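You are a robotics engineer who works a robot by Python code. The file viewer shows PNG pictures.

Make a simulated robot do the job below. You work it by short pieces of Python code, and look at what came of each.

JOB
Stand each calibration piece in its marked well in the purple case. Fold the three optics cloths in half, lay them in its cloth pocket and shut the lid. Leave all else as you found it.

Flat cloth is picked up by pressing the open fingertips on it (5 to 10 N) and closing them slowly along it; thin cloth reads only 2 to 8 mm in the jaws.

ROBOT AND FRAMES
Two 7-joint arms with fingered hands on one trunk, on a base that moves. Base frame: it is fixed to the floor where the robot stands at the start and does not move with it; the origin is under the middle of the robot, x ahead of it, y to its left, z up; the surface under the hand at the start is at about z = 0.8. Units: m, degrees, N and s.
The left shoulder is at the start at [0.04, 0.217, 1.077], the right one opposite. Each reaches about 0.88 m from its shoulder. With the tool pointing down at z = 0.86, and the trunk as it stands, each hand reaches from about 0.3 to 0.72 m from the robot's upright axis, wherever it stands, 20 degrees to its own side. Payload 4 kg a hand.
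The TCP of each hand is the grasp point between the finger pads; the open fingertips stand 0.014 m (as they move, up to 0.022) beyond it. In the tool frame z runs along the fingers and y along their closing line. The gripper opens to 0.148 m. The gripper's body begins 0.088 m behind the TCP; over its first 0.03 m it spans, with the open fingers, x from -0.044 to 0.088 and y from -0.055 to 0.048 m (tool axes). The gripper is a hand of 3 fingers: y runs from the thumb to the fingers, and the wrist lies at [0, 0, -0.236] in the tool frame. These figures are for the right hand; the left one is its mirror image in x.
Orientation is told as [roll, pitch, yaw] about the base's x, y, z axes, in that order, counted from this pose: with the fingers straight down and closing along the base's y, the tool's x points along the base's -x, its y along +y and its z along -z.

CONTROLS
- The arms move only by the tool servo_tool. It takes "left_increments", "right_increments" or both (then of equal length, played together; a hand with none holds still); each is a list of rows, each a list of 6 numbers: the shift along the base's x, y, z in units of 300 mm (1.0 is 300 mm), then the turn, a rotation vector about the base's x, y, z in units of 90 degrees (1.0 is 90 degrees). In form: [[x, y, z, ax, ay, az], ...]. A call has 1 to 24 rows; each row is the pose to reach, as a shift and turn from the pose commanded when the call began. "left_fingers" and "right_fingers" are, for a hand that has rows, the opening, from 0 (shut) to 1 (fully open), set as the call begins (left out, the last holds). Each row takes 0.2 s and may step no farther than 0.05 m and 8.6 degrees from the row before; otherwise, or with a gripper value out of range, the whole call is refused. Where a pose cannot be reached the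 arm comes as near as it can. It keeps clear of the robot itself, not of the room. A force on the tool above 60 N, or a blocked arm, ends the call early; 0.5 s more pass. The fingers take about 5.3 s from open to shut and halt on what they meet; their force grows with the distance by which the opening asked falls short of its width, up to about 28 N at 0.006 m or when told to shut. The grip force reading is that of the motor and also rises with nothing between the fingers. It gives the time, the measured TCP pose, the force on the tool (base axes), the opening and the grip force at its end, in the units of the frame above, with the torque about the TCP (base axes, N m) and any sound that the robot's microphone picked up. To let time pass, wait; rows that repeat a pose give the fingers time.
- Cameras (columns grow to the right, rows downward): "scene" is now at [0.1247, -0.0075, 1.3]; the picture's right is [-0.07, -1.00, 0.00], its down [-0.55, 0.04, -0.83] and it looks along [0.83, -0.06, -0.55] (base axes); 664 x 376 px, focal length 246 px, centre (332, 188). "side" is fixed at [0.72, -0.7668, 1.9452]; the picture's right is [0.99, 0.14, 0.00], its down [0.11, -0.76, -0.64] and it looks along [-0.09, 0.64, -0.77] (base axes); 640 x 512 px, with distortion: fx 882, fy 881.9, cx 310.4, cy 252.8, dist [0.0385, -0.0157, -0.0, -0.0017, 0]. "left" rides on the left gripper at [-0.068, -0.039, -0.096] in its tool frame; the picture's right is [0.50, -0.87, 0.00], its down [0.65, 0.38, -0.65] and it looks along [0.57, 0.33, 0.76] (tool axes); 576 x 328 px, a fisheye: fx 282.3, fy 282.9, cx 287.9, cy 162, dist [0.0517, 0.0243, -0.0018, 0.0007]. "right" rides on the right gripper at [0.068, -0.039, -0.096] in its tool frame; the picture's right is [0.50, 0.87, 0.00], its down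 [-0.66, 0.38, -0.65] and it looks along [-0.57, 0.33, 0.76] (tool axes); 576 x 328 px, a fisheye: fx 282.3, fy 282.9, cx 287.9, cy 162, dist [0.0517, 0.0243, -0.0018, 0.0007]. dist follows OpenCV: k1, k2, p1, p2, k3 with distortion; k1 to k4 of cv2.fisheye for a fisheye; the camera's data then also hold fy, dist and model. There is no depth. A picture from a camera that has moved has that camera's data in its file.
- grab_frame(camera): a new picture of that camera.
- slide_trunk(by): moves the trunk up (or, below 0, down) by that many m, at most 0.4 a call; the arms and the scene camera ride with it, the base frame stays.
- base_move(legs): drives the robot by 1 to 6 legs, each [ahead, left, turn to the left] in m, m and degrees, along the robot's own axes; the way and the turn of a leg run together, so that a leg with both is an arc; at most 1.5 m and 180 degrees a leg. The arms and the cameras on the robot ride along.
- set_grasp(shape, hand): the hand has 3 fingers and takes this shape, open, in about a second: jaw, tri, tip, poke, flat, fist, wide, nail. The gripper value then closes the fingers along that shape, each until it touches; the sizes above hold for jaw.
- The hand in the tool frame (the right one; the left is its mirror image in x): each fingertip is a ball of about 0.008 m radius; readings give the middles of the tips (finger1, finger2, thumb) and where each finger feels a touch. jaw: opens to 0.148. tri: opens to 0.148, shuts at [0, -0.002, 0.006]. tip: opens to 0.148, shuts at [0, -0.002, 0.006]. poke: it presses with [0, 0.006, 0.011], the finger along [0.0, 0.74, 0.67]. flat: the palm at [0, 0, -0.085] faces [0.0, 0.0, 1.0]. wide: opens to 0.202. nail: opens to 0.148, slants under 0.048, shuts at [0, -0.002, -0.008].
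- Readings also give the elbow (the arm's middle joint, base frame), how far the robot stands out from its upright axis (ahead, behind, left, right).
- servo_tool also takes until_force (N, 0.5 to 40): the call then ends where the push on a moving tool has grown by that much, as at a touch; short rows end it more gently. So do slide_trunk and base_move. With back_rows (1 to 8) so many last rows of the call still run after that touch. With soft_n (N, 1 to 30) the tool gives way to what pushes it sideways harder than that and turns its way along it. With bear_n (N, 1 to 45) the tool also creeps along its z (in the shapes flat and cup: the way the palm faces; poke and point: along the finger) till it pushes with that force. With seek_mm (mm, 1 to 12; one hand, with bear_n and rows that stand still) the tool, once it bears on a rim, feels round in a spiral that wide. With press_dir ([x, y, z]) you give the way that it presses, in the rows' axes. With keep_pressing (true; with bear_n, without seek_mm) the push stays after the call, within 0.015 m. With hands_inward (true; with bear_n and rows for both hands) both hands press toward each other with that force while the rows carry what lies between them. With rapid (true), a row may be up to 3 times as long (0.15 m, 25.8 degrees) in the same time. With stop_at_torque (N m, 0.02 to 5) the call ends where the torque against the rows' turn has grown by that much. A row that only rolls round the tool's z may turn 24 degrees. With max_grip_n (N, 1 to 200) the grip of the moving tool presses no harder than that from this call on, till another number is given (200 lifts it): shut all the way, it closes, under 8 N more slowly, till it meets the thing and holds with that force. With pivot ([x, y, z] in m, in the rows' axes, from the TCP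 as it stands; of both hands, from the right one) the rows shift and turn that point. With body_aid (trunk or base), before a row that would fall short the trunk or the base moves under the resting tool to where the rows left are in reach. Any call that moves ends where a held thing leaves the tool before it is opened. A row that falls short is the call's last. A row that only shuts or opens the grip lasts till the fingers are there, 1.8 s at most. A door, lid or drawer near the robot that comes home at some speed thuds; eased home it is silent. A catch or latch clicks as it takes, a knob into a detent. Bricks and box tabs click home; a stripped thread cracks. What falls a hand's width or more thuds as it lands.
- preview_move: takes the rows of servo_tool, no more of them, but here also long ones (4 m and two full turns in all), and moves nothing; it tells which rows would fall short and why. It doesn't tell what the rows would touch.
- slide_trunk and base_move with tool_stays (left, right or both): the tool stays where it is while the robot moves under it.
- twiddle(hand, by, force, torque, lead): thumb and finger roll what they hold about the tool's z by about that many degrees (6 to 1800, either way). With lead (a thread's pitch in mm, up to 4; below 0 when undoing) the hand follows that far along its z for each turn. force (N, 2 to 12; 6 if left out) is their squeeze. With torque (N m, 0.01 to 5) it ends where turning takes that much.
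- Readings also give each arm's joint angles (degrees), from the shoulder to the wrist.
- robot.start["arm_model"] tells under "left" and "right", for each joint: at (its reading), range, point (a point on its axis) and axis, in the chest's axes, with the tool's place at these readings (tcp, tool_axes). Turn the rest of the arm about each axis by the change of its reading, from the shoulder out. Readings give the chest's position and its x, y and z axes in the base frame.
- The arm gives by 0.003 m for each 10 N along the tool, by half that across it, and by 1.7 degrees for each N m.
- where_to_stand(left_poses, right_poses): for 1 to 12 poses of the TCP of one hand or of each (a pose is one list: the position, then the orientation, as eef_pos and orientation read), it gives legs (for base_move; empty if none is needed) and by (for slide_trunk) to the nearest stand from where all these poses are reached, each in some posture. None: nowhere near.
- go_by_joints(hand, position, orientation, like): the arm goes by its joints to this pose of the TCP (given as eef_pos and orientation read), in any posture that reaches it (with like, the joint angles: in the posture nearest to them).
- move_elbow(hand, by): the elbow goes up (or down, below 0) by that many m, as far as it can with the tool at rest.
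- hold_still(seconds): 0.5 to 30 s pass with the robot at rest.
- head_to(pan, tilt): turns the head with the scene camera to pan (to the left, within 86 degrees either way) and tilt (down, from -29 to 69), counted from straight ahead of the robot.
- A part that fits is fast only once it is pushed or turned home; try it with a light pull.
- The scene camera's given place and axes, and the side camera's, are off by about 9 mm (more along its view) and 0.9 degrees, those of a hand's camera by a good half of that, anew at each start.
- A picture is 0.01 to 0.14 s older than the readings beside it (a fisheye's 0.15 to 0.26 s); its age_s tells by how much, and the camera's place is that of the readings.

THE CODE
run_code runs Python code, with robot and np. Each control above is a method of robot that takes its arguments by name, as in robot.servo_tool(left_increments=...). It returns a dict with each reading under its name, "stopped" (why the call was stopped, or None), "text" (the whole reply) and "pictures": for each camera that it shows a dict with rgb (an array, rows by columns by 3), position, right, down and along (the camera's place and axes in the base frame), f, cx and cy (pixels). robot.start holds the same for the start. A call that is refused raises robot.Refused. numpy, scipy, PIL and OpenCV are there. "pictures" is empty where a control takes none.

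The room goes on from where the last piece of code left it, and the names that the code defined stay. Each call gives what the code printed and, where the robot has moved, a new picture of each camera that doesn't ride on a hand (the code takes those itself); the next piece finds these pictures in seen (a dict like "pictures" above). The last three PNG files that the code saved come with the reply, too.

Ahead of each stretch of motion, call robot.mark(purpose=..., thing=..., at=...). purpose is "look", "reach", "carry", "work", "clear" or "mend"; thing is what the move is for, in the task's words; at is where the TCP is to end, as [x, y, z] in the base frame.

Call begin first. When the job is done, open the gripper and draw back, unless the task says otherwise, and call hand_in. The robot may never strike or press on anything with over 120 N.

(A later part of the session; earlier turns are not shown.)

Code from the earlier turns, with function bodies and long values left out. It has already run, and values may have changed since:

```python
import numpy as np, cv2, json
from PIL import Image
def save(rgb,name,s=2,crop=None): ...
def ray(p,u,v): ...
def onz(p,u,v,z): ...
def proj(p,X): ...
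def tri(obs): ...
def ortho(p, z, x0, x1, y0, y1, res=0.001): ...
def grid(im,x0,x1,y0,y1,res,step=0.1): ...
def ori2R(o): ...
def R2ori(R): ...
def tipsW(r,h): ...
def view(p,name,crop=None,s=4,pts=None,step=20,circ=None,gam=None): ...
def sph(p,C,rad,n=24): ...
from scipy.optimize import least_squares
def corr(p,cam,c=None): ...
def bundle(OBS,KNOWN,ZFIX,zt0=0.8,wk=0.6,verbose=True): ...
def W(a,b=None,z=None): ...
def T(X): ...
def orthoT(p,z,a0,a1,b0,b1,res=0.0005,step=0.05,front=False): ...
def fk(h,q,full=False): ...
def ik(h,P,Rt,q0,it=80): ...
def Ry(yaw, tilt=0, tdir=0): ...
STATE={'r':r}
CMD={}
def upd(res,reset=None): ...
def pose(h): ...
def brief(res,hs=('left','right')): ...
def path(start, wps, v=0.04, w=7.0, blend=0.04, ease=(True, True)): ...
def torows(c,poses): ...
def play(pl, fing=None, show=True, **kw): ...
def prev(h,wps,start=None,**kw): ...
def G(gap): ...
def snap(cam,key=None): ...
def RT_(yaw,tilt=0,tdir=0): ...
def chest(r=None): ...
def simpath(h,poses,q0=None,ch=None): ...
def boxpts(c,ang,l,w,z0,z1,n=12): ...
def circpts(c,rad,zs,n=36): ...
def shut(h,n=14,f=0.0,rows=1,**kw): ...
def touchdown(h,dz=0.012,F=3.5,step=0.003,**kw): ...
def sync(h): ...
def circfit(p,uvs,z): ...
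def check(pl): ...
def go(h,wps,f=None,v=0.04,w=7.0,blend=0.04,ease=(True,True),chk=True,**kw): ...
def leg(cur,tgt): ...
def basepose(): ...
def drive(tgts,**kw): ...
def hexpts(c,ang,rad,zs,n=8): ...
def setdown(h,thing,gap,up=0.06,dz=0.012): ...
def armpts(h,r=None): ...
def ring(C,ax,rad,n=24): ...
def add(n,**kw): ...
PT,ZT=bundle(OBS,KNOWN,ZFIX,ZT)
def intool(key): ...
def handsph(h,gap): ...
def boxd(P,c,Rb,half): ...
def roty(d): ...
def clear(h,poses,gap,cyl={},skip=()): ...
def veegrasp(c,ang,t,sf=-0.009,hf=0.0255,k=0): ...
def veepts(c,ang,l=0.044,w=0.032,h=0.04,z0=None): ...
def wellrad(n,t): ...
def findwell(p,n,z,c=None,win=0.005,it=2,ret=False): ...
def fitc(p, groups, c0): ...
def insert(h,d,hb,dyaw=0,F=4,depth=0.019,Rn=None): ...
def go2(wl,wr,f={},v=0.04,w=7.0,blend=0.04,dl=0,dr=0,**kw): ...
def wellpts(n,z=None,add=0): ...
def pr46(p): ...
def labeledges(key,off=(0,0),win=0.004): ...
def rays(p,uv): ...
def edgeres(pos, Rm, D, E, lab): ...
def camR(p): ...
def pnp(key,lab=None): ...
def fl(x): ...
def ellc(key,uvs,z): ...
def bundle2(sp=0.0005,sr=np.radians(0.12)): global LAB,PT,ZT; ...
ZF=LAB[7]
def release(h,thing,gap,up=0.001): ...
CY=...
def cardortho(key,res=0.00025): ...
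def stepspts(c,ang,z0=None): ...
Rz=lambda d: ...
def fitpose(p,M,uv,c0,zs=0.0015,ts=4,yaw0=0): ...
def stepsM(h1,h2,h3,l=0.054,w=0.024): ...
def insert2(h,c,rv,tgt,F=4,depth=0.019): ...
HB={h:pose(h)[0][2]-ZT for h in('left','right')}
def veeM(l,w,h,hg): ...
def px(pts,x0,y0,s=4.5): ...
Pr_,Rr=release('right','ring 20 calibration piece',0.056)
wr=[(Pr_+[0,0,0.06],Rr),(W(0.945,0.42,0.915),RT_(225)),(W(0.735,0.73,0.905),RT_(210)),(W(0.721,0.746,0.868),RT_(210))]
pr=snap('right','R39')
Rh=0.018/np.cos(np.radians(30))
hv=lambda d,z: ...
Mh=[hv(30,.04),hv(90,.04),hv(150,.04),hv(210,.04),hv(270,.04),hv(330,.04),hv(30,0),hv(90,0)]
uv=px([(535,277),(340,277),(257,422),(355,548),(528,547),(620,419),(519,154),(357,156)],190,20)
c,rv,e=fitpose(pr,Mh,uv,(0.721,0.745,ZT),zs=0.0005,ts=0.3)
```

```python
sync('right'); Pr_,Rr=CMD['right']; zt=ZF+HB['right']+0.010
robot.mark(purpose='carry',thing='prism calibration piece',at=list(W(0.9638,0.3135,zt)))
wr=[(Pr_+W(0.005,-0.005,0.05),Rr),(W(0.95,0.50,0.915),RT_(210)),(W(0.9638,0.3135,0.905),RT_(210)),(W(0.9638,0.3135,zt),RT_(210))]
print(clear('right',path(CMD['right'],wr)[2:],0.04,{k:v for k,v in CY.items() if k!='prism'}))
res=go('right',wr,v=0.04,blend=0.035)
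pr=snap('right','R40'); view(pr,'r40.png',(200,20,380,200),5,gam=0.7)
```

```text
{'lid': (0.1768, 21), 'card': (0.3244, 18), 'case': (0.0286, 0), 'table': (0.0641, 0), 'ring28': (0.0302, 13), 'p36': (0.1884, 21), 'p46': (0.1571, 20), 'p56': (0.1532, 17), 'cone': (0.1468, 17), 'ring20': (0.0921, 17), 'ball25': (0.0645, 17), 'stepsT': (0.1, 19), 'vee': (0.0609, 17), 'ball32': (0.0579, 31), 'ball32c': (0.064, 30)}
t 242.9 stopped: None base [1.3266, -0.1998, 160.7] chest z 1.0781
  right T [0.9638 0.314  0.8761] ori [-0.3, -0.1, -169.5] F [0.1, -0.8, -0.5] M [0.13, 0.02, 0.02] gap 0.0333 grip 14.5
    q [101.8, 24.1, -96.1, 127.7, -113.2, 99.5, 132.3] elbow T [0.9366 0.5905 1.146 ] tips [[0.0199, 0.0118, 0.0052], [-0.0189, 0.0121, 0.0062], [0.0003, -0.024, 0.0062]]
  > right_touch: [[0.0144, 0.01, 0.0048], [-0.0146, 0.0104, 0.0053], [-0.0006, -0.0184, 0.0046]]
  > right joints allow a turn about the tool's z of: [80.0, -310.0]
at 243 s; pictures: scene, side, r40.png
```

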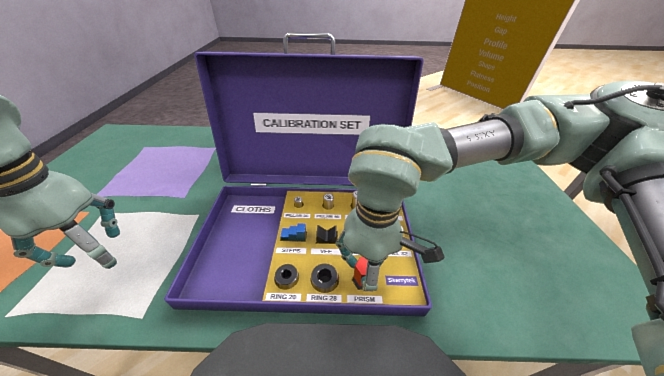

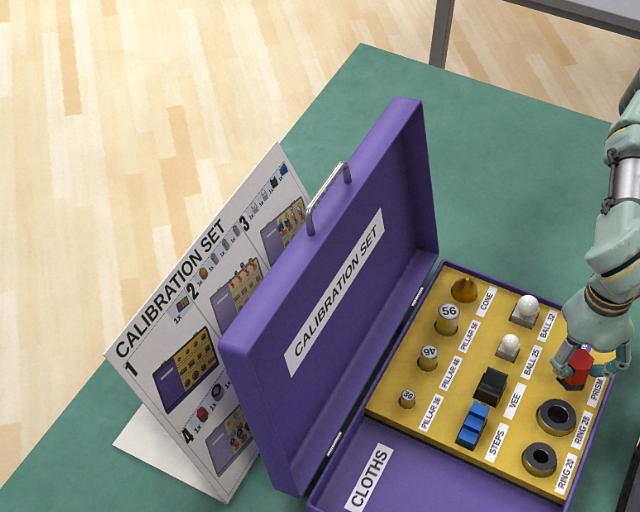

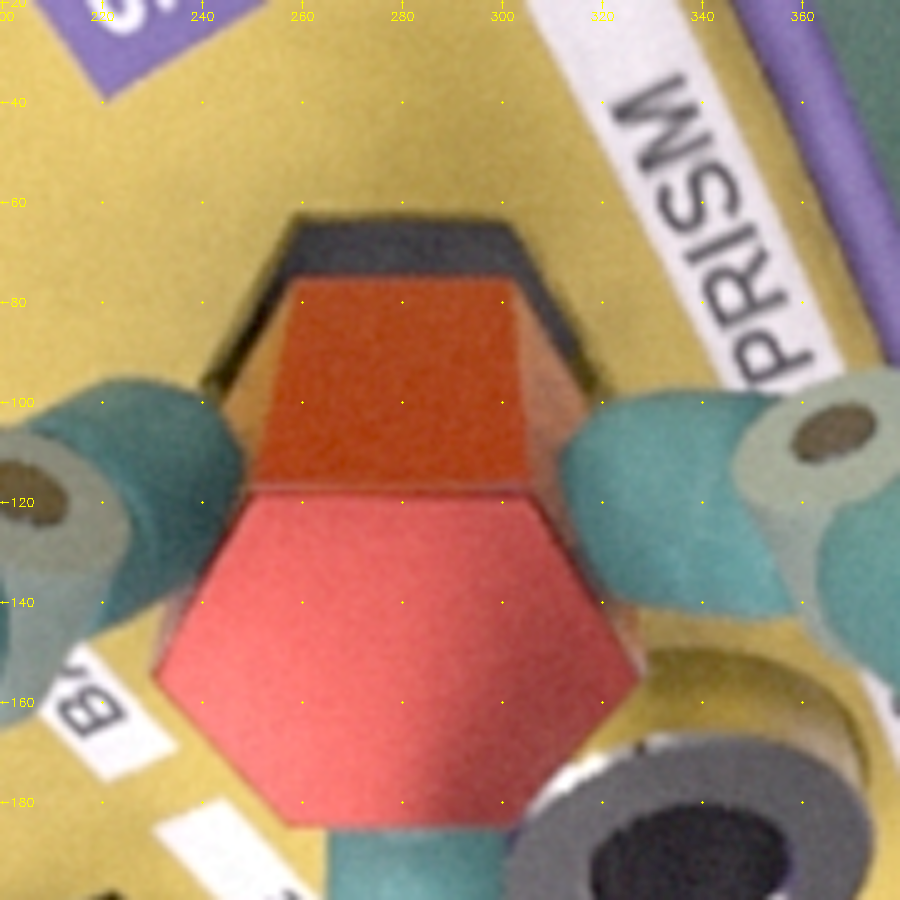

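```python
Pr=T(pose('right')[0])
uv=px([(531,491),(250,489),(152,678),(287,828),(643,678),(514,276),(293,278)],200,20,5)
Mh=[hv(30,.04),hv(90,.04),hv(150,.04),hv(210,.04),hv(330,.04),hv(30,0),hv(90,0)]
c,rv,e=fitpose(pr,Mh,uv,(Pr[0],Pr[1],Pr[2]-HB['right'])); print(c,rv,e)
# well outer edge points: (pixel, flat normal)
E=[((300,213),60),((400,212),60),((500,218),60),((280,235),120),((205,372),120),((520,235),0),((603,378),0)]
Q=[(T(onz(pr,*px([u],200,20,5)[0],ZF))[:2],np.radians(d)) for u,d in E]
s_=least_squares(lambda x:[((q-x[:2])@[np.cos(d+x[2]),np.sin(d+x[2])]-x[3])*1000 for q,d in Q],[0.9637,0.313,0,0.0205],x_scale=0.001); print(s_.x,np.degrees(s_.x[2]),np.round(s_.fun,2))
s2=least_squares(lambda x:[((q-x[:2])@[np.cos(d),np.sin(d)]-0.0205)*1000 for q,d in Q],[0.9637,0.313],x_scale=0.001); print(s2.x,np.round(s2.fun,2))
```

```text
[0.9642 0.3147 0.8393] [ 0.0817 -0.021   0.5797] [-0.4 -0.   0.5  0.5 -0.8 -0.3 -0.   0.1  0.6 -0.3 -0.9  0.1  1.1 -0.1]
[ 0.9641  0.316  -0.0047  0.0196] -0.26686769128237253 [ 0.09  0.21 -0.3   0.08 -0.08 -0.13  0.13]
[0.9635 0.3149] [ 0.37  0.45 -0.11 -0.32 -0.39 -0.44 -0.27]
at 243 s; pictures: none, as the robot has not moved
```

```python
robot.mark(purpose='carry',thing='prism calibration piece',at=list(W(0.9636,0.3147,ZF+HB['right']-0.016)))
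res=insert2('right',c,np.array([0,0,0.6]),(0.9639,0.3154))
pr=snap('right','R41'); view(pr,'r41.png',(200,20,380,200),4,gam=0.7)
```

```text
t 245.1 stopped: None base [1.3266, -0.1998, 160.7] chest z 1.0781
  right T [0.9635 0.3144 0.8483] ori [-0.3, -0.1, -170.0] F [0.0, -0.3, 3.2] M [0.02, 0.04, 0.01] gap 0.0333 grip 13.8
    q [98.6, 23.9, -98.4, 128.0, -117.1, 97.9, 134.2] elbow T [0.9328 0.5892 1.126 ] tips [[0.0199, 0.0118, 0.0052], [-0.0189, 0.0121, 0.0062], [0.0003, -0.024, 0.0062]]
  > right_touch: [[0.0151, 0.0098, 0.005], [-0.0149, 0.0098, 0.0051], [0.0003, -0.0182, 0.0044]]
  > right joints allow a turn about the tool's z of: [70.0, -310.0]
foot below foam top: 0.0174
at 245 s; pictures: scene, side, r41.png
```

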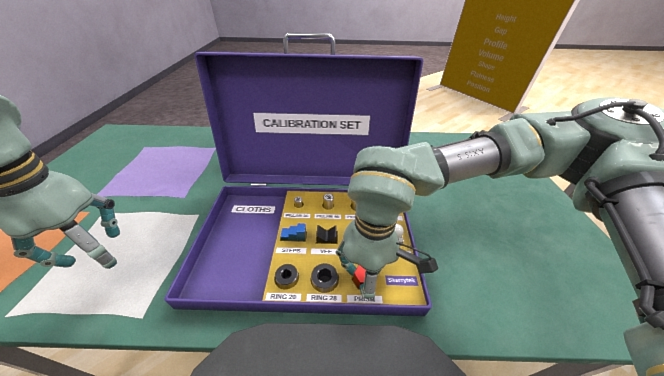

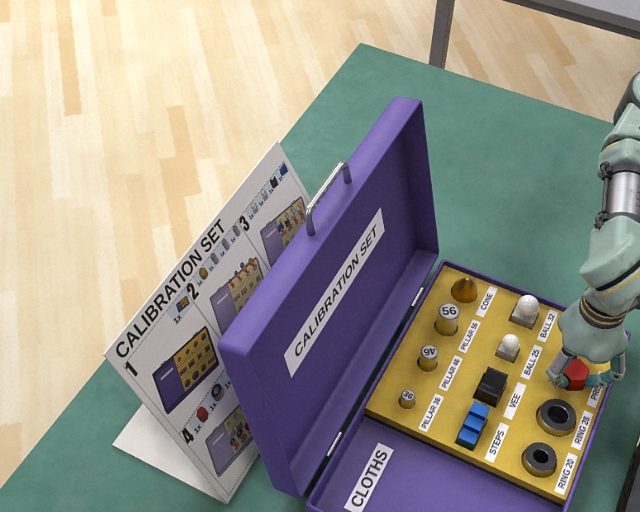

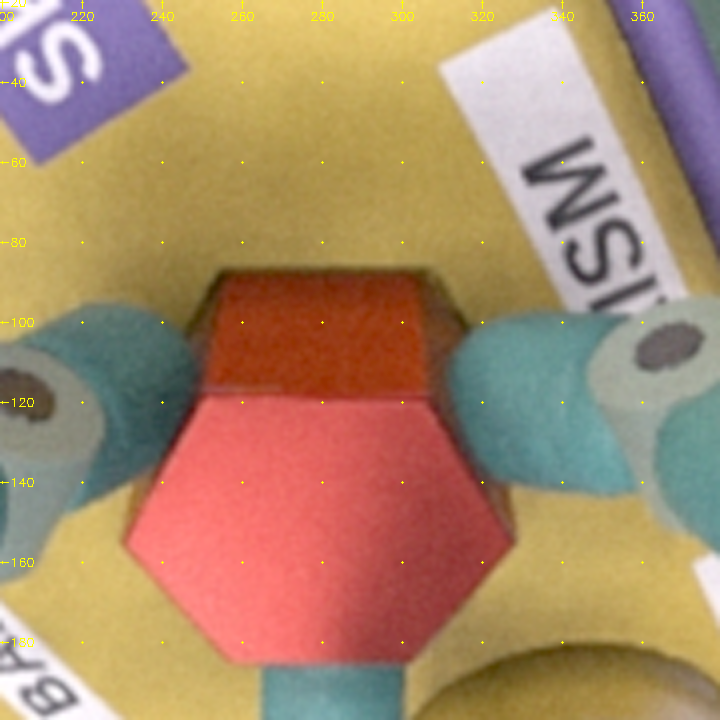

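```python
sync('left'); sync('right'); B=basepose(); print(B)
print(STATE['r']['text'][:2500])
def pv(wl,wr):
    t=robot.preview_move(left_increments=torows(CMD['left'],wl),right_increments=torows(CMD['right'],wr))['text']
    return t.split('\n')[0][:330] if 'every row' in t else t[:600]
Pl,Rl=CMD['left']; Pr_,Rr=CMD['right']
for far in('right','left'):
  for (af,an) in((0.81,1.005),(0.775,0.955)):
    for x in(-0.25,-0.15,-0.05,0.05,0.15,0.25):
        b=B[1]+x; al,ar=(an,af) if far=='right' else (af,an)
        wl=[(W(al,-0.14,0.95),RT_(270)),(W(al,b,0.95),RT_(270)),(W(al,b,0.812),RT_(270))]
        wr=[(W(ar,0.45,0.95),RT_(270)),(W(ar,b,0.95),RT_(270)),(W(ar,b,0.812),RT_(270))]
        print(far,af,x,pv(wl,wr))
```

```text
[  1.3172   0.2545 180.2   ]
time: 245.1
left_eef_pos: [0.873, -0.4577, 0.9305]
left_orientation: [0.1, 0.2, -109.7]
left_wrist_force: [-0.4, -0.3, 0.5]
left_wrist_torque: [0.07, -0.06, 0.02]
left_finger_gap: 0.0598
left_gripper_force: 0.0
left_shape: jaw
left_fingertips: [[-0.0324, 0.0195, 0.0059], [0.033, 0.019, 0.0059], [0.0005, -0.0371, 0.0058]]
left_joint angles: [114.8, 79.1, -99.3, 125.1, -120.5, 123.6, 3.2]
left_elbow: [1.015, -0.695, 1.116]
right_eef_pos: [1.0132, -0.0253, 0.8483]
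right_orientation: [-0.3, -0.1, -170.0]
right_wrist_force: [0.0, -0.3, 3.2]
right_wrist_torque: [0.02, 0.04, 0.01]
right_finger_gap: 0.0333
right_gripper_force: 13.8
right_shape: jaw
right_fingertips: [[0.0199, 0.0118, 0.0052], [-0.0189, 0.0121, 0.0062], [0.0003, -0.024, 0.0062]]
right_touch: [[0.0151, 0.0098, 0.005], [-0.0149, 0.0098, 0.0051], [0.0003, -0.0182, 0.0044]]
right_joint angles: [98.6, 23.9, -98.4, 128.0, -117.1, 97.9, 134.2]
right_elbow: [1.076, 0.244, 1.126]
right joints allow a turn about the tool's z of: [70.0, -310.0]
trunk travel left (down, up): [-0.248, 0.257]
robot x, y, heading: [1.3266, -0.1998, 160.7]
stands out: [0.45, 0.28, 0.64, 0.4]
chest position: [1.3224, -0.2009, 1.0781]
chest axes: [[-0.9441, 0.3296, -0.0034], [-0.3296, -0.9441, -0.0015], [-0.0037, -0.0003, 1.0]]
head pan, tilt: [-0.1, 41.9]
right 0.81 -0.25 right hand would fall short: row 2, 3 (row 2: joint 2 at its end (1 is at the shoulder); short by 0.059 m and 0.0 degrees; no clear posture reaches the last pose from here; it does with the base 0.071 m ahead and 0.071 to the left; it does with the tool turned by [-6.0, 14.0, 0.0] degrees about the base axes; with body_aid the robot looks for a place from which the rows are in reach)
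left fingertips at the last pose, as now bent (base frame): [[0.956, -0.369, 0.806], [0.978, -0.307, 0.806], [0.914, -0.319, 0.806]]
right fingertips at the last pose, as now bent (base frame): [[0.783, -0.251, 0.
right 0.81 -0.15 every row is in reach
right 0.81 -0.05 every row is in reach
right 0.81 0.05 every row is in reach
right 0.81 0.15 every row is in reach
right 0.81 0.25 left hand would fall short: row 2, 3 (row 2: joint 2 at its end (1 is at the shoulder); short by 0.02 m and 0.0 degrees; no clear posture reaches the last pose from here; it does with the base 0.071 m ahead and -0.071 to the left and the trunk moved by -0.15; with body_aid the robot looks for a place from which the rows are in reach)
left fingertips at the last pose, as now bent (base frame): [[1.123, 0.102, 0.806], [1.145, 0.164, 0.806], [1.081, 0.152, 0.806]]
right fingertips at the last pose, as now bent (base frame): [[0.95, 0.22, 0.805], [0.937, 0.183, 0.804], [0.909, 0.213, 0.805]]
right 0.775 -0.25 right hand would fall short: row 2, 3 (row 2: joint 2 at its end (1 is at the shoulder); short by 0.085 m and 0.0 degrees; no clear posture reaches the last pose from here; it does with the base 0.071 m ahead and 0.071 to the left; it does with the tool turned by [-13.0, 27.0, 0.0] degrees about the base axes; with body_aid the robot looks for a place from which the rows are in reach)
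left fingertips at the last pose, as now bent (base frame): [[0.908, -0.353, 0.806], [0.931, -0.29, 0.806], [0.867, -0.303, 0.806]]
right fingertips at the last pose, as now bent (base frame): [[0.75, -0.24, 0.80
right 0.775 -0.15 every row is in reach
right 0.775 -0.05 every row is in reach
right 0.775 0.05 every row is in reach
right 0.775 0.15 every row is in reach
right 0.775 0.25 left hand would fall short: row 2, 3 (row 2: joint 2 at its end (1 is at the shoulder); short by 0.018 m and 0.0 degrees; no clear posture reaches the last pose from here; it does with the base -0.141 m ahead and -0.141 to the left; it does with the tool turned by [13.0, -27.0, 0.0] degrees about the base axes; with body_aid the robot looks for a place from which the rows are in reach)
left fingertips at the last pose, as now bent (base frame): [[1.075, 0.119, 0.806], [1.097, 0.181, 0.806], [1.034, 0.169, 0.806]]
right fingertips at the last pose, as now bent (base frame): [[0.917, 0.232, 0.80
left 0.81 -0.25 right hand would fall short: row 2, 3 (row 2: the arm would meet the robot's body; short by 0.019 m and 0.0 degrees; no clear posture reaches the last pose from here; it does with the base 0.071 m ahead and 0.071 to the left; it does with the tool turned by [-14.0, -6.0, 0.0] degrees about the base axes; with body_aid the robot looks for a place from which the rows are in reach)
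left fingertips at the last pose, as now bent (base frame): [[0.772, -0.304, 0.806], [0.794, -0.242, 0.806], [0.73, -0.254, 0.806]]
right fingertips at the last pose, as now bent (base frame): [[0.967, -0.316, 0.805], 
left 0.81 -0.15 every row is in reach
left 0.81 -0.05 every row is in reach
left 0.81 0.05 every row is in reach
left 0.81 0.15 every row is in reach
left 0.81 0.25 left hand would fall short: row 2, 3 (row 2: joint 2 at its end (1 is at the shoulder); short by 0.064 m and 1.0 degrees; no clear posture reaches the last pose from here; it does with the base 0.0 m ahead and -0.1 to the left; it does with the tool turned by [28.0, -10.0, 0.0] degrees about the base axes; with body_aid the robot looks for a place from which the rows are in reach)
left fingertips at the last pose, as now bent (base frame): [[0.939, 0.167, 0.806], [0.961, 0.229, 0.806], [0.897, 0.217, 0.806]]
right fingertips at the last pose, as now bent (base frame): [[1.134, 0.155, 0.805], [
left 0.775 -0.25 right hand would fall short: row 2, 3 (row 2: joint 2 at its end (1 is at the shoulder); short by 0.011 m and 0.0 degrees; no clear posture reaches the last pose from here; it does with the base 0.071 m ahead and 0.071 to the left; it does with the tool turned by [-14.0, -6.0, 0.0] degrees about the base axes; with body_aid the robot looks for a place from which the rows are in reach)
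left fingertips at the last pose, as now bent (base frame): [[0.739, -0.292, 0.806], [0.761, -0.23, 0.806], [0.697, -0.243, 0.806]]
right fingertips at the last pose, as now bent (base frame): [[0.92, -0.3, 0.805
left 0.775 -0.15 every row is in reach
left 0.775 -0.05 every row is in reach
left 0.775 0.05 every row is in reach
left 0.775 0.15 every row is in reach
left 0.775 0.25 left hand would fall short: row 2, 3 (row 2: joint 2 at its end (1 is at the shoulder); short by 0.091 m and 0.0 degrees; no clear posture reaches the last pose from here; it does with the base 0.071 m ahead and -0.071 to the left; it does with the tool turned by [27.0, 13.0, 0.0] degrees about the base axes; with body_aid the robot looks for a place from which the rows are in reach)
left fingertips at the last pose, as now bent (base frame): [[0.906, 0.179, 0.806], [0.928, 0.241, 0.806], [0.864, 0.229, 0.806]]
right fingertips at the last pose, as now bent (base frame): [[1.087, 0.172, 0.805]
at 245 s; pictures: scene, side
```

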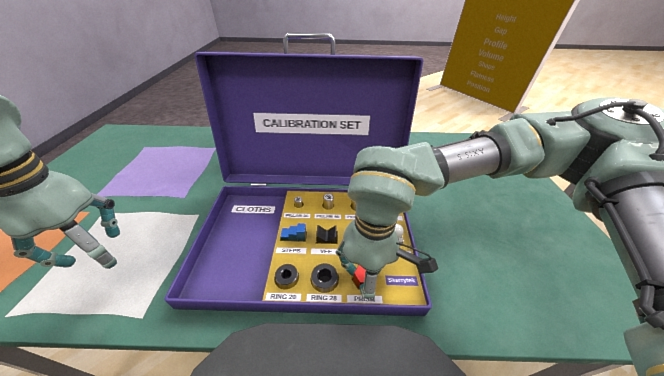

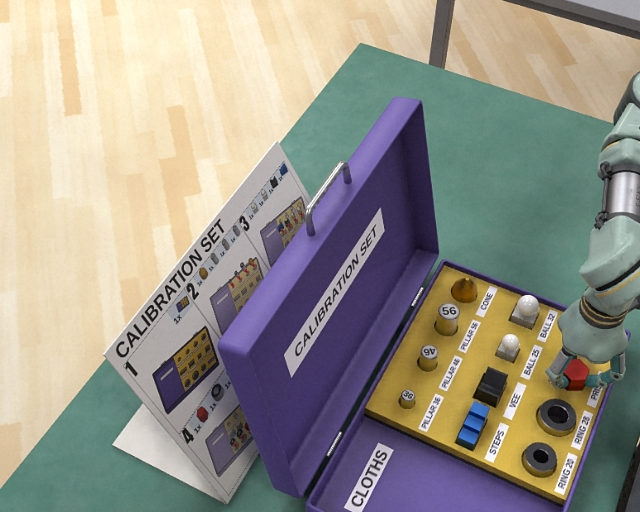

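```python
Pr_,Rr=release('right','prism calibration piece',0.050)
CY['prism']=(0.9637,0.312,0.021,0.853)
sync('left'); sync('right')
robot.mark(purpose='reach',thing='white optics cloth',at=list(W(0.824,-0.218,0.82)))
wr=[(Pr_+[0,0,0.06],Rr),(W(0.89,0.23,0.925),RT_(240)),(W(0.82,0.115,0.91),RT_(270))]
wl=[(W(1.007,-0.2167,0.90),RT_(270))]
print(clear('right',path(CMD['right'],wr)[1:],0.05,CY))
res=go2(wl,wr,{'left':G(0.046),'right':G(0.046)},v=0.04,blend=0.035)
sc=snap('scene','S42'); Image.fromarray(orthoT(sc,0.80,0.42,1.08,-0.70,0.14,0.001,front=True)).save('o42.png')
view(sc,'s42.png',(250,170,450,320),5)
```

```text
{'lid': (0.0674, 34), 'card': (0.1896, 30), 'case': (0.0521, 0), 'table': (0.0876, 0), 'ring28': (0.0474, 13), 'p36': (0.057, 26), 'p46': (0.0757, 28), 'prism': (0.0331, 0), 'p56': (0.0976, 30), 'cone': (0.1328, 30), 'ring20': (0.0859, 13), 'ball25': (0.0449, 26), 'stepsT': (0.0368, 0), 'vee': (0.0534, 0), 'ball32': (0.0626, 30), 'ball32c': (0.0766, 28)}
rows 12 least hand distance 0.381
t 248.9 stopped: None base [1.3266, -0.1998, 160.7] chest z 1.0781
  left T [ 1.0072 -0.2168  0.8998] ori [0.0, 0.0, -109.7] F [-0.4, 0.1, 0.0] M [0.0, -0.05, 0.0] gap 0.0451 grip 0.0
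    q [113.3, 91.4, -100.5, 122.3, -128.4, 126.1, -13.5] elbow T [ 1.2589 -0.3286  1.082 ] tips [[-0.0274, 0.0154, 0.0057], [0.0272, 0.0145, 0.0065], [0.0, -0.0307, 0.006]]
  right T [0.8199 0.115  0.9102] ori [0.4, 0.3, -109.5] F [0.7, -0.6, 0.5] M [0.1, 0.12, 0.02] gap 0.0477 grip 0.1
    q [105.8, -10.6, -102.3, 64.0, -100.3, 100.9, 40.8] elbow T [0.9353 0.3726 1.169 ] tips [[0.027, 0.0165, 0.0063], [-0.027, 0.0157, 0.0049], [0.0, -0.0309, 0.006]]
  > left joints allow a turn about the tool's z of: [150.0, -180.0]
  > right joints allow a turn about the tool's z of: [130.0, -210.0]
at 249 s; pictures: scene, side, o42.png, s42.png
```

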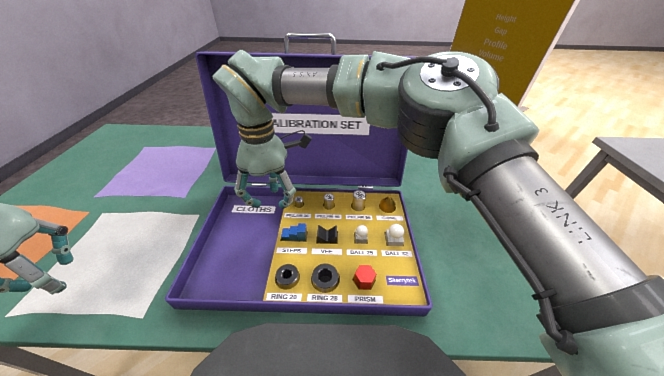

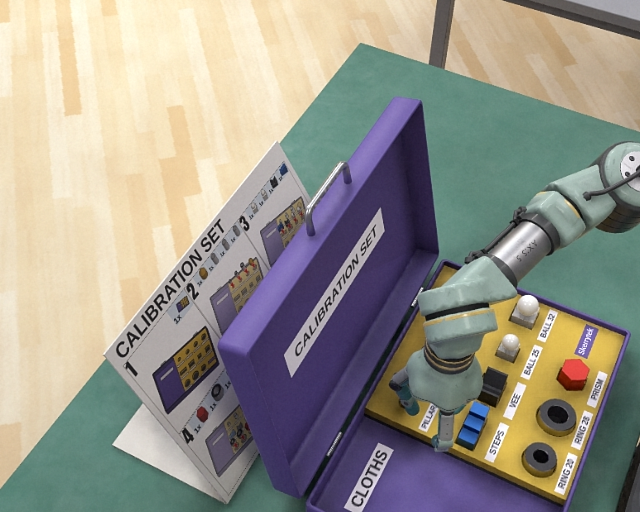

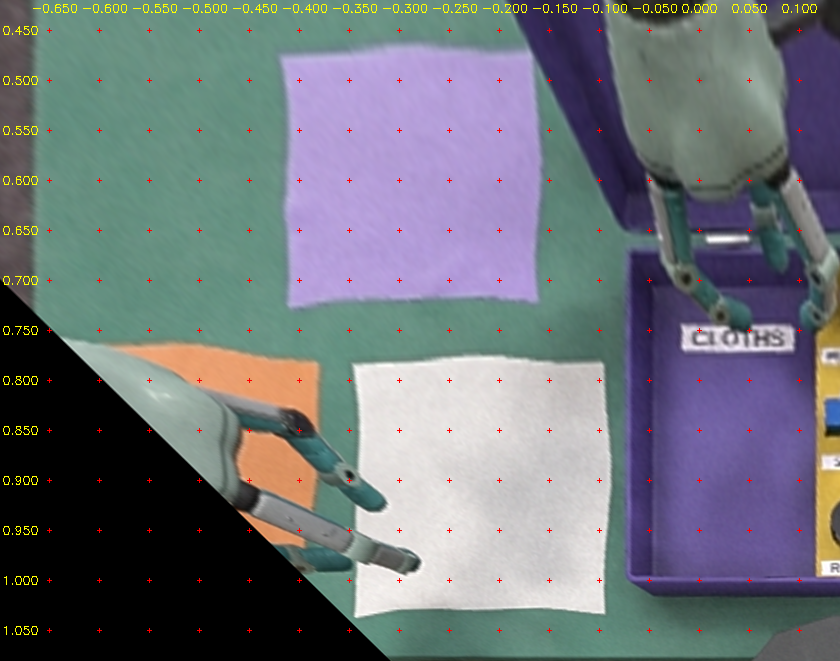

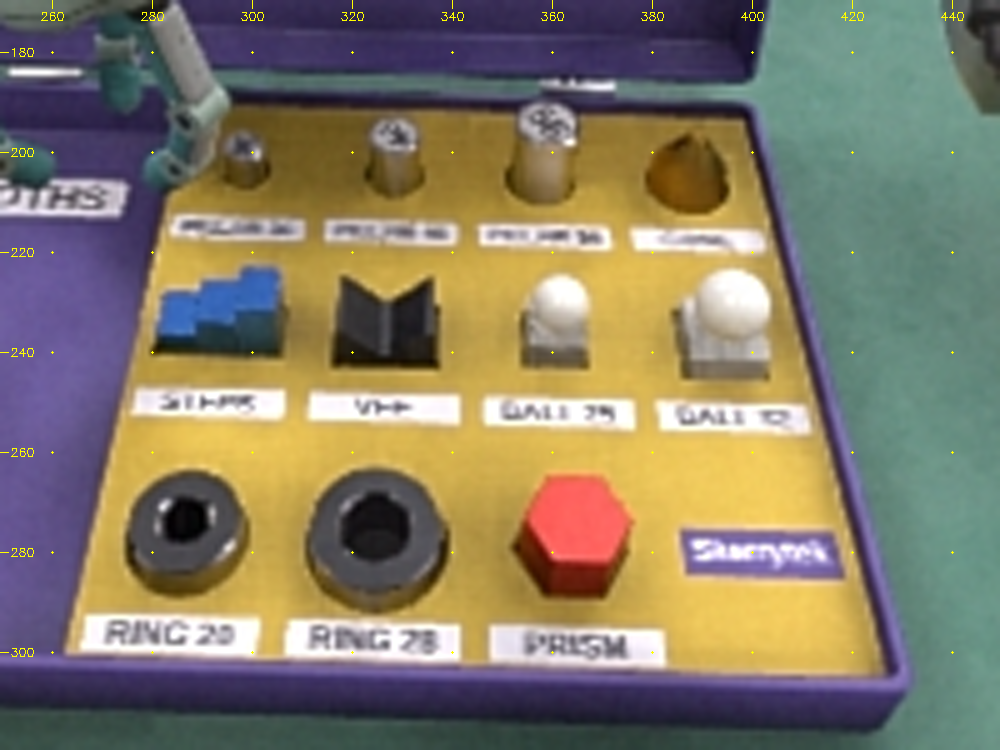

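```python
robot.mark(purpose='reach',thing='white optics cloth',at=list(W(0.82,-0.2165,0.91)))
res=drive([(1.317,-0.068,180)],tool_stays='left')
sc=snap('scene','S43'); pl_=snap('left','L43'); pr=snap('right','R43')
Image.fromarray(np.vstack([pl_['rgb'],pr['rgb']])).save('h43.png')
Image.fromarray(np.hstack([orthoT(p,0.80,0.72,1.08,-0.39,-0.04,0.001,front=True) for p in(sc,pl_,pr)])).save('o43.png')
```

```text
[[ 0.001  0.322 -0.2  ]]
t 255.8 stopped: None base [1.2167, -0.5031, 160.5] chest z 1.0781
  left T [ 1.0061 -0.2184  0.9003] ori [0.1, -0.2, -109.5] F [-0.3, -0.4, 0.0] M [0.07, -0.04, 0.01] gap 0.0451 grip 0.1
    q [102.1, 39.0, -89.4, 141.4, -111.8, 106.8, 68.3] elbow T [ 0.9808 -0.4929  1.143 ] tips [[-0.0274, 0.0154, 0.0057], [0.0272, 0.0145, 0.0065], [0.0, -0.0307, 0.006]]
  right T [ 0.8188 -0.2066  0.9103] ori [0.3, 0.2, -109.9] F [0.0, -0.5, 0.1] M [0.09, 0.02, 0.01] gap 0.0477 grip 0.1
    q [105.9, -10.7, -102.3, 64.2, -100.4, 100.8, 41.2] elbow T [0.9353 0.049  1.17  ] tips [[0.027, 0.0165, 0.0063], [-0.027, 0.0157, 0.0049], [0.0, -0.0309, 0.006]]
base T [  1.3149  -0.0681 180.    ]
at 256 s; pictures: scene, side, h43.png, o43.png
```

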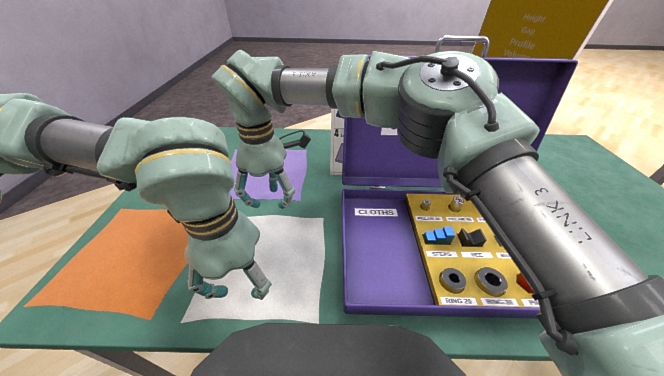

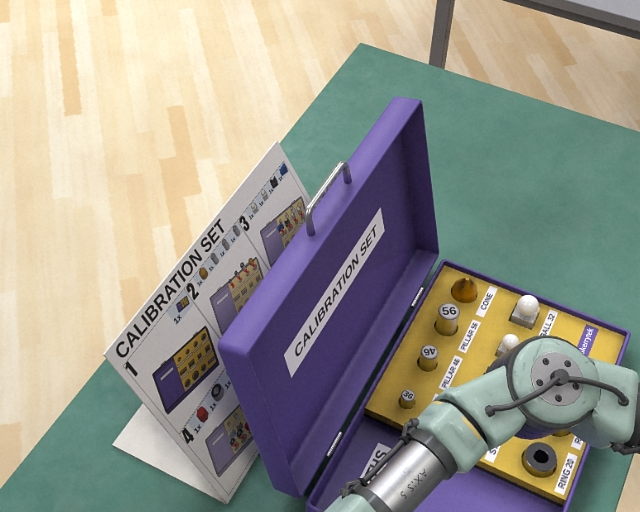

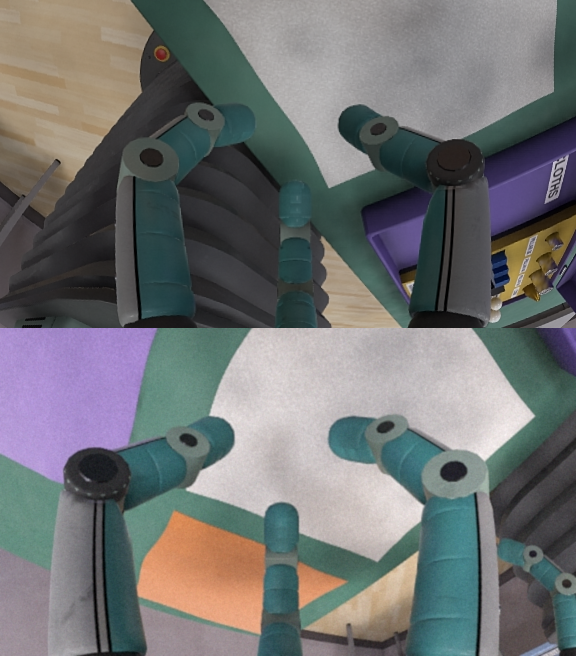

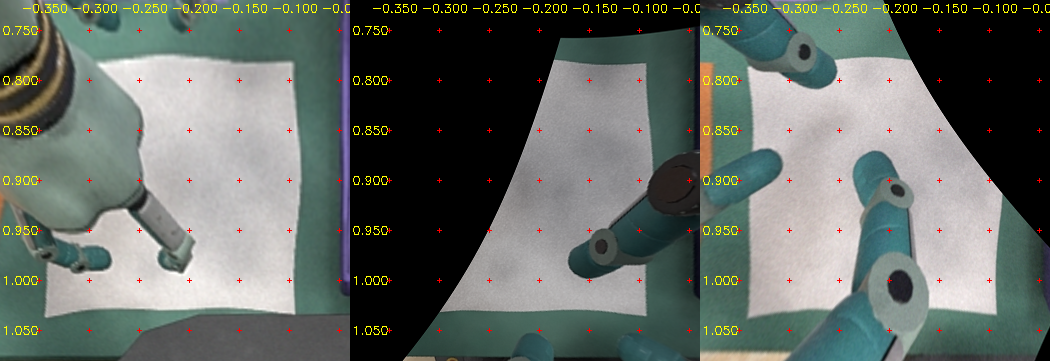

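```python
robot.mark(purpose='reach',thing='white optics cloth',at=list(W(0.818,-0.218,0.814)))
res=go2([(W(1.0015,-0.218,0.85),RT_(270)),(W(1.0015,-0.218,0.8175),RT_(270))],[(W(0.818,-0.218,0.85),RT_(270)),(W(0.818,-0.218,0.8175),RT_(270))],{},v=0.022,blend=0.02)
robot.mark(purpose='work',thing='white optics cloth',at=list(W(0.818,-0.218,0.813)))
res=play({'left':[CMD['left']]*4,'right':[CMD['right']]*4},bear_n=6)
pl_=snap('left','L44'); pr=snap('right','R44')
Image.fromarray(np.vstack([pl_['rgb'],pr['rgb']])).resize((864,984),Image.BICUBIC).save('h44.png')
```

```text
rows 6 least hand distance 0.184
t 257.5 stopped: None base [1.2167, -0.5029, 160.5] chest z 1.0781
  left T [ 1.0019 -0.2176  0.8172] ori [0.1, -0.2, -109.5] F [0.0, -0.1, 0.6] M [0.02, 0.02, 0.02] gap 0.0451 grip 0.0
    q [91.9, 38.5, -98.2, 141.6, -126.6, 102.3, 71.4] elbow T [ 0.9725 -0.4905  1.085 ] tips [[-0.0274, 0.0154, 0.0057], [0.0272, 0.0145, 0.0065], [0.0, -0.0307, 0.006]]
  right T [ 0.8179 -0.2172  0.8175] ori [-0.1, -0.2, -109.4] F [0.4, -0.8, 0.3] M [0.14, 0.08, 0.0] gap 0.0477 grip 0.1
    q [96.2, -12.6, -105.7, 63.4, -104.5, 92.4, 46.0] elbow T [0.9282 0.0391 1.109 ] tips [[0.027, 0.0165, 0.0063], [-0.027, 0.0157, 0.0049], [0.0, -0.0309, 0.006]]
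  > left joints allow a turn about the tool's z of: [270.0, -140.0]
  > right joints allow a turn about the tool's z of: [130.0, -210.0]
t 258.6 stopped: None base [1.2167, -0.503, 160.5] chest z 1.0782
  left T [ 1.0021 -0.2175  0.8147] ori [0.1, -0.2, -109.5] F [0.8, -0.3, 6.0] M [-0.04, -0.03, 0.0] gap 0.0464 grip 0.1
    q [91.5, 38.6, -98.5, 141.3, -126.9, 102.1, 71.2] elbow T [ 0.9728 -0.4914  1.082 ] tips [[-0.0274, 0.0154, 0.0057], [0.0272, 0.0145, 0.0065], [0.0, -0.0307, 0.006]]
  right T [ 0.8181 -0.2172  0.8153] ori [0.0, -0.2, -109.4] F [0.9, -0.1, 6.3] M [0.19, -0.04, 0.01] gap 0.0474 grip 0.1
    q [95.9, -12.7, -105.8, 63.0, -104.5, 92.2, 45.9] elbow T [0.9285 0.0381 1.107 ] tips [[0.027, 0.0165, 0.0063], [-0.0261, 0.0146, 0.0061], [0.0, -0.0309, 0.006]]
  > left_mean force: [-0.15, -0.17, 3.38]
  > right_mean force: [0.3, -0.65, 3.76]
  > left joints allow a turn about the tool's z of: [270.0, -140.0]
  > right joints allow a turn about the tool's z of: [130.0, -210.0]
at 259 s; pictures: scene, side, h44.png
```

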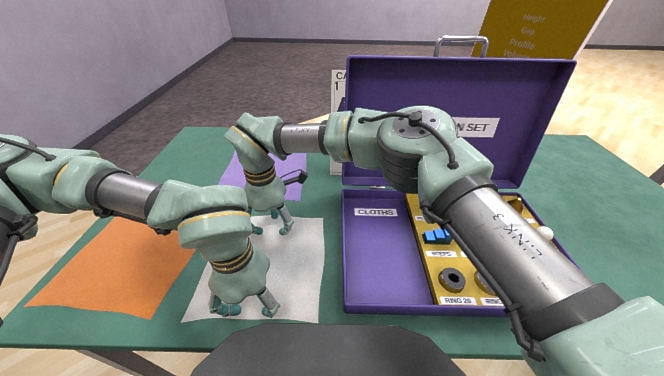

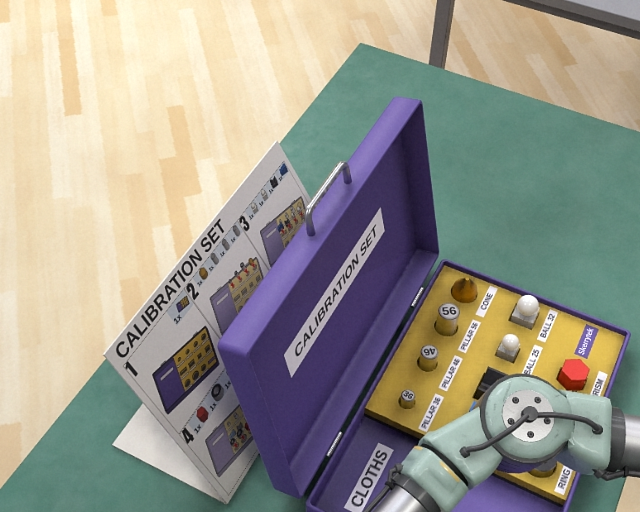

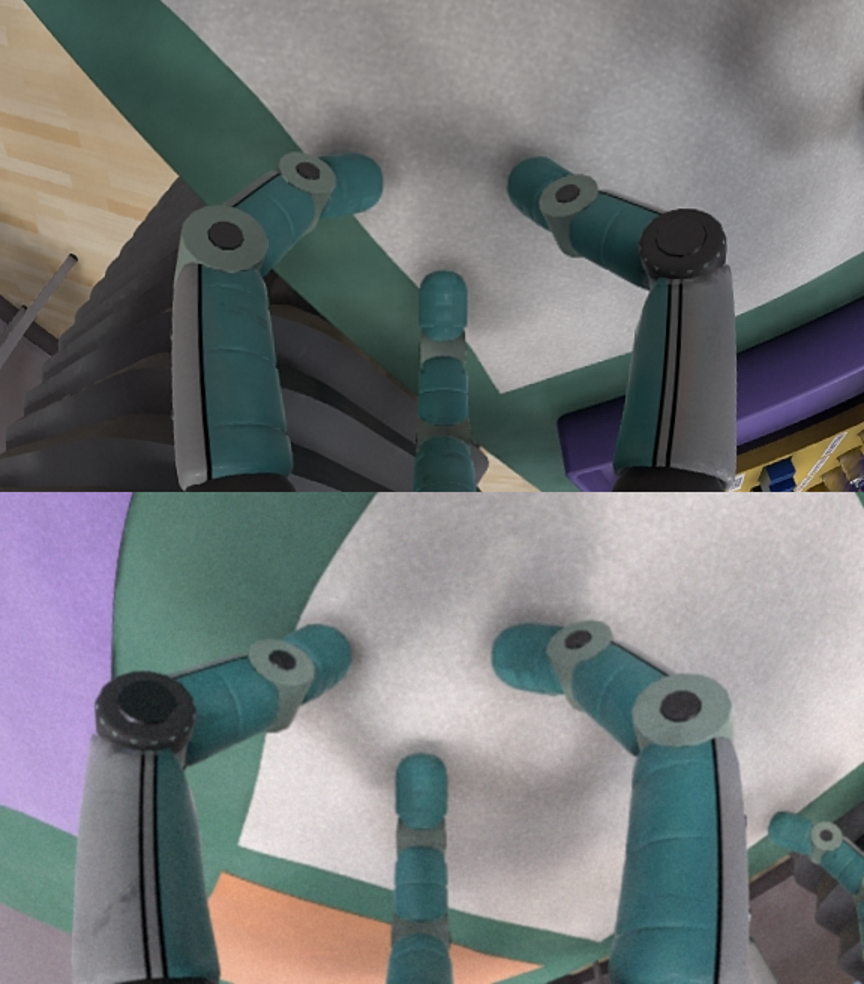

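```python
def pinch(dl,dr,n=9,N=15,bear=6):
    Pl,Rl=CMD['left']; Pr,Rr=CMD['right']
    s=np.minimum(np.arange(1,n+1)/(n-1),1)
    return play({'left':[(Pl+np.array(dl)*k,Rl) for k in s],'right':[(Pr+np.array(dr)*k,Rr) for k in s]},{'left':0.0,'right':0.0},bear_n=bear,max_grip_n=N)
def hands(key,s=1.5):
    global pl_,pr
    pl_=snap('left','L'+key); pr=snap('right','R'+key)
    Image.fromarray(np.vstack([pl_['rgb'],pr['rgb']])).resize((int(576*s),int(656*s)),Image.BICUBIC).save('h'+key+'.png')
robot.mark(purpose='work',thing='white optics cloth',at=list(W(0.823,-0.218,0.814)))
res=pinch(W(-0.011,0,0),W(0.005,0,0))
hands('45')
```

```text
t 261.4 stopped: stopped in row 9 (left hand): the held thing left the tool; the commanded pose is now the measured one base [1.2167, -0.5029, 160.5] chest z 1.0781
  left T [ 0.9909 -0.217   0.8145] ori [0.0, -0.2, -109.5] F [-0.7, -0.1, 3.3] M [0.05, -0.06, 0.05] gap 0.0045 grip 0.0
    q [91.7, 38.6, -98.6, 139.3, -126.6, 101.7, 69.2] elbow T [ 0.9728 -0.4914  1.084 ] tips [[-0.016, 0.0088, 0.0052], [0.0139, 0.008, 0.0049], [-0.0003, -0.0017, 0.0048]]
  right T [ 0.8227 -0.2172  0.8151] ori [-0.1, -0.2, -109.4] F [0.4, -0.9, 2.1] M [0.13, 0.02, 0.0] gap 0.0022 grip 0.0
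    q [96.1, -12.3, -105.6, 64.7, -104.8, 92.0, 47.3] elbow T [0.9279 0.04   1.108 ] tips [[0.0162, 0.0091, 0.005], [-0.0133, 0.0071, 0.0066], [0.0, -0.001, 0.0049]]
  > left joints allow a turn about the tool's z of: [260.0, -140.0]
  > right joints allow a turn about the tool's z of: [130.0, -220.0]
  > stopped in row 9 (left hand): the held thing left the tool; the commanded pose is now the measured one
at 261 s; pictures: scene, side, h45.png
```

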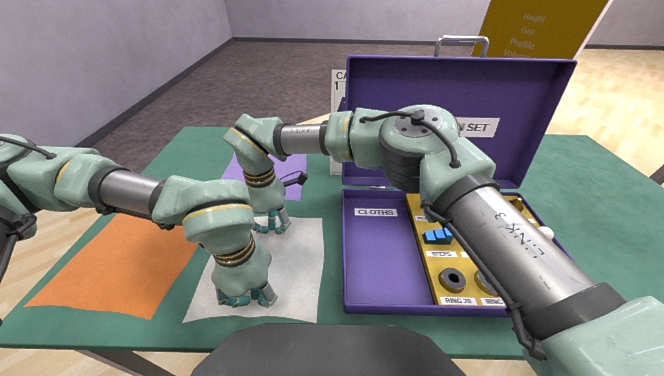

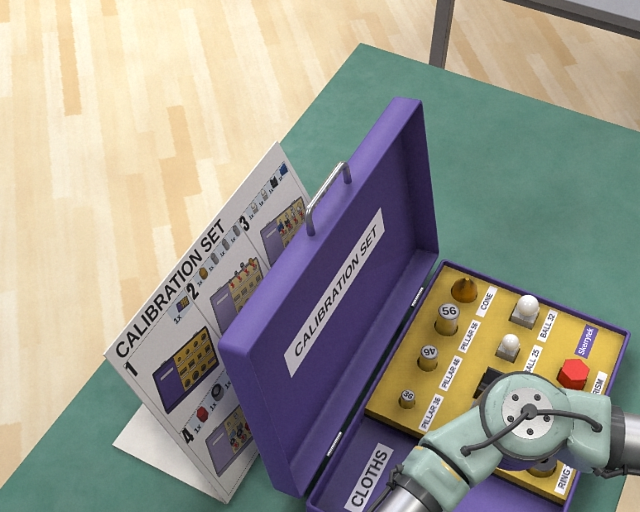

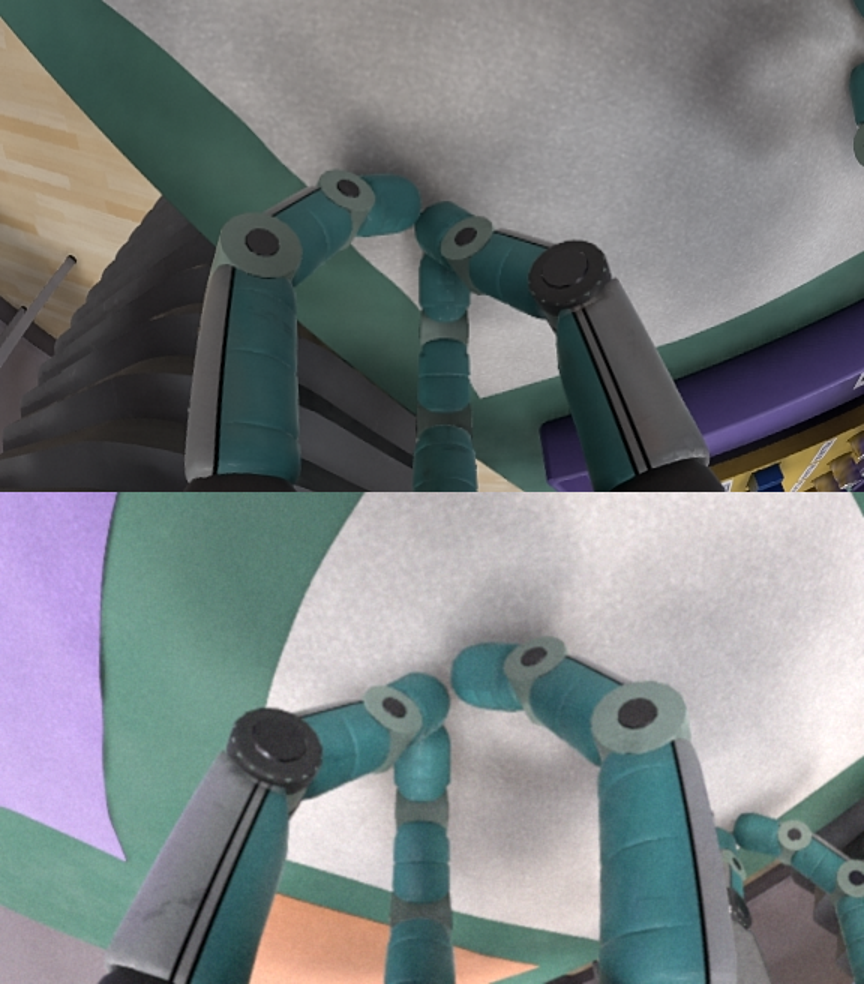

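```python
print(res['text'])
view(pl_,'l45.png',(200,70,400,230),5,gam=0.8); view(pr,'r45.png',(180,70,380,230),5)
sc=snap('scene','S45')
Image.fromarray(np.hstack([orthoT(p,0.80,0.72,1.08,-0.39,-0.04,0.001,front=True) for p in(sc,pl_,pr)])).save('o45.png')
```

```text
time: 261.4
left_eef_pos: [0.8616, -0.5353, 0.8145]
left_orientation: [0.0, -0.2, -109.5]
left_wrist_force: [-0.7, -0.1, 3.3]
left_wrist_torque: [0.05, -0.06, 0.05]
left_finger_gap: 0.0045
left_gripper_force: 0.0
left_shape: jaw
left_fingertips: [[-0.016, 0.0088, 0.0052], [0.0139, 0.008, 0.0049], [-0.0003, -0.0017, 0.0048]]
left_joint angles: [91.7, 38.6, -98.6, 139.3, -126.6, 101.7, 69.2]
left_elbow: [0.753, -0.788, 1.084]
right_eef_pos: [0.703, -0.4794, 0.8151]
right_orientation: [-0.1, -0.2, -109.4]
right_wrist_force: [0.4, -0.9, 2.1]
right_wrist_torque: [0.13, 0.02, 0.0]
right_finger_gap: 0.0022
right_gripper_force: 0.0
right_shape: jaw
right_fingertips: [[0.0162, 0.0091, 0.005], [-0.0133, 0.0071, 0.0066], [0.0, -0.001, 0.0049]]
right_joint angles: [96.1, -12.3, -105.6, 64.7, -104.8, 92.0, 47.3]
right_elbow: [0.888, -0.272, 1.108]
left joints allow a turn about the tool's z of: [260.0, -140.0]
right joints allow a turn about the tool's z of: [130.0, -220.0]
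trunk travel left (down, up): [-0.248, 0.257]
robot x, y, heading: [1.2167, -0.5029, 160.5]
stands out: [0.56, 0.28, 0.49, 0.28]
chest position: [1.2132, -0.506, 1.0781]
chest axes: [[-0.9424, 0.3346, -0.0042], [-0.3346, -0.9424, -0.0014], [-0.0044, 0.0001, 1.0]]
head pan, tilt: [-0.1, 41.9]
stopped in row 9 (left hand): the held thing left the tool; the commanded pose is now the measured one
at 261 s; pictures: l45.png, r45.png, o45.png
```

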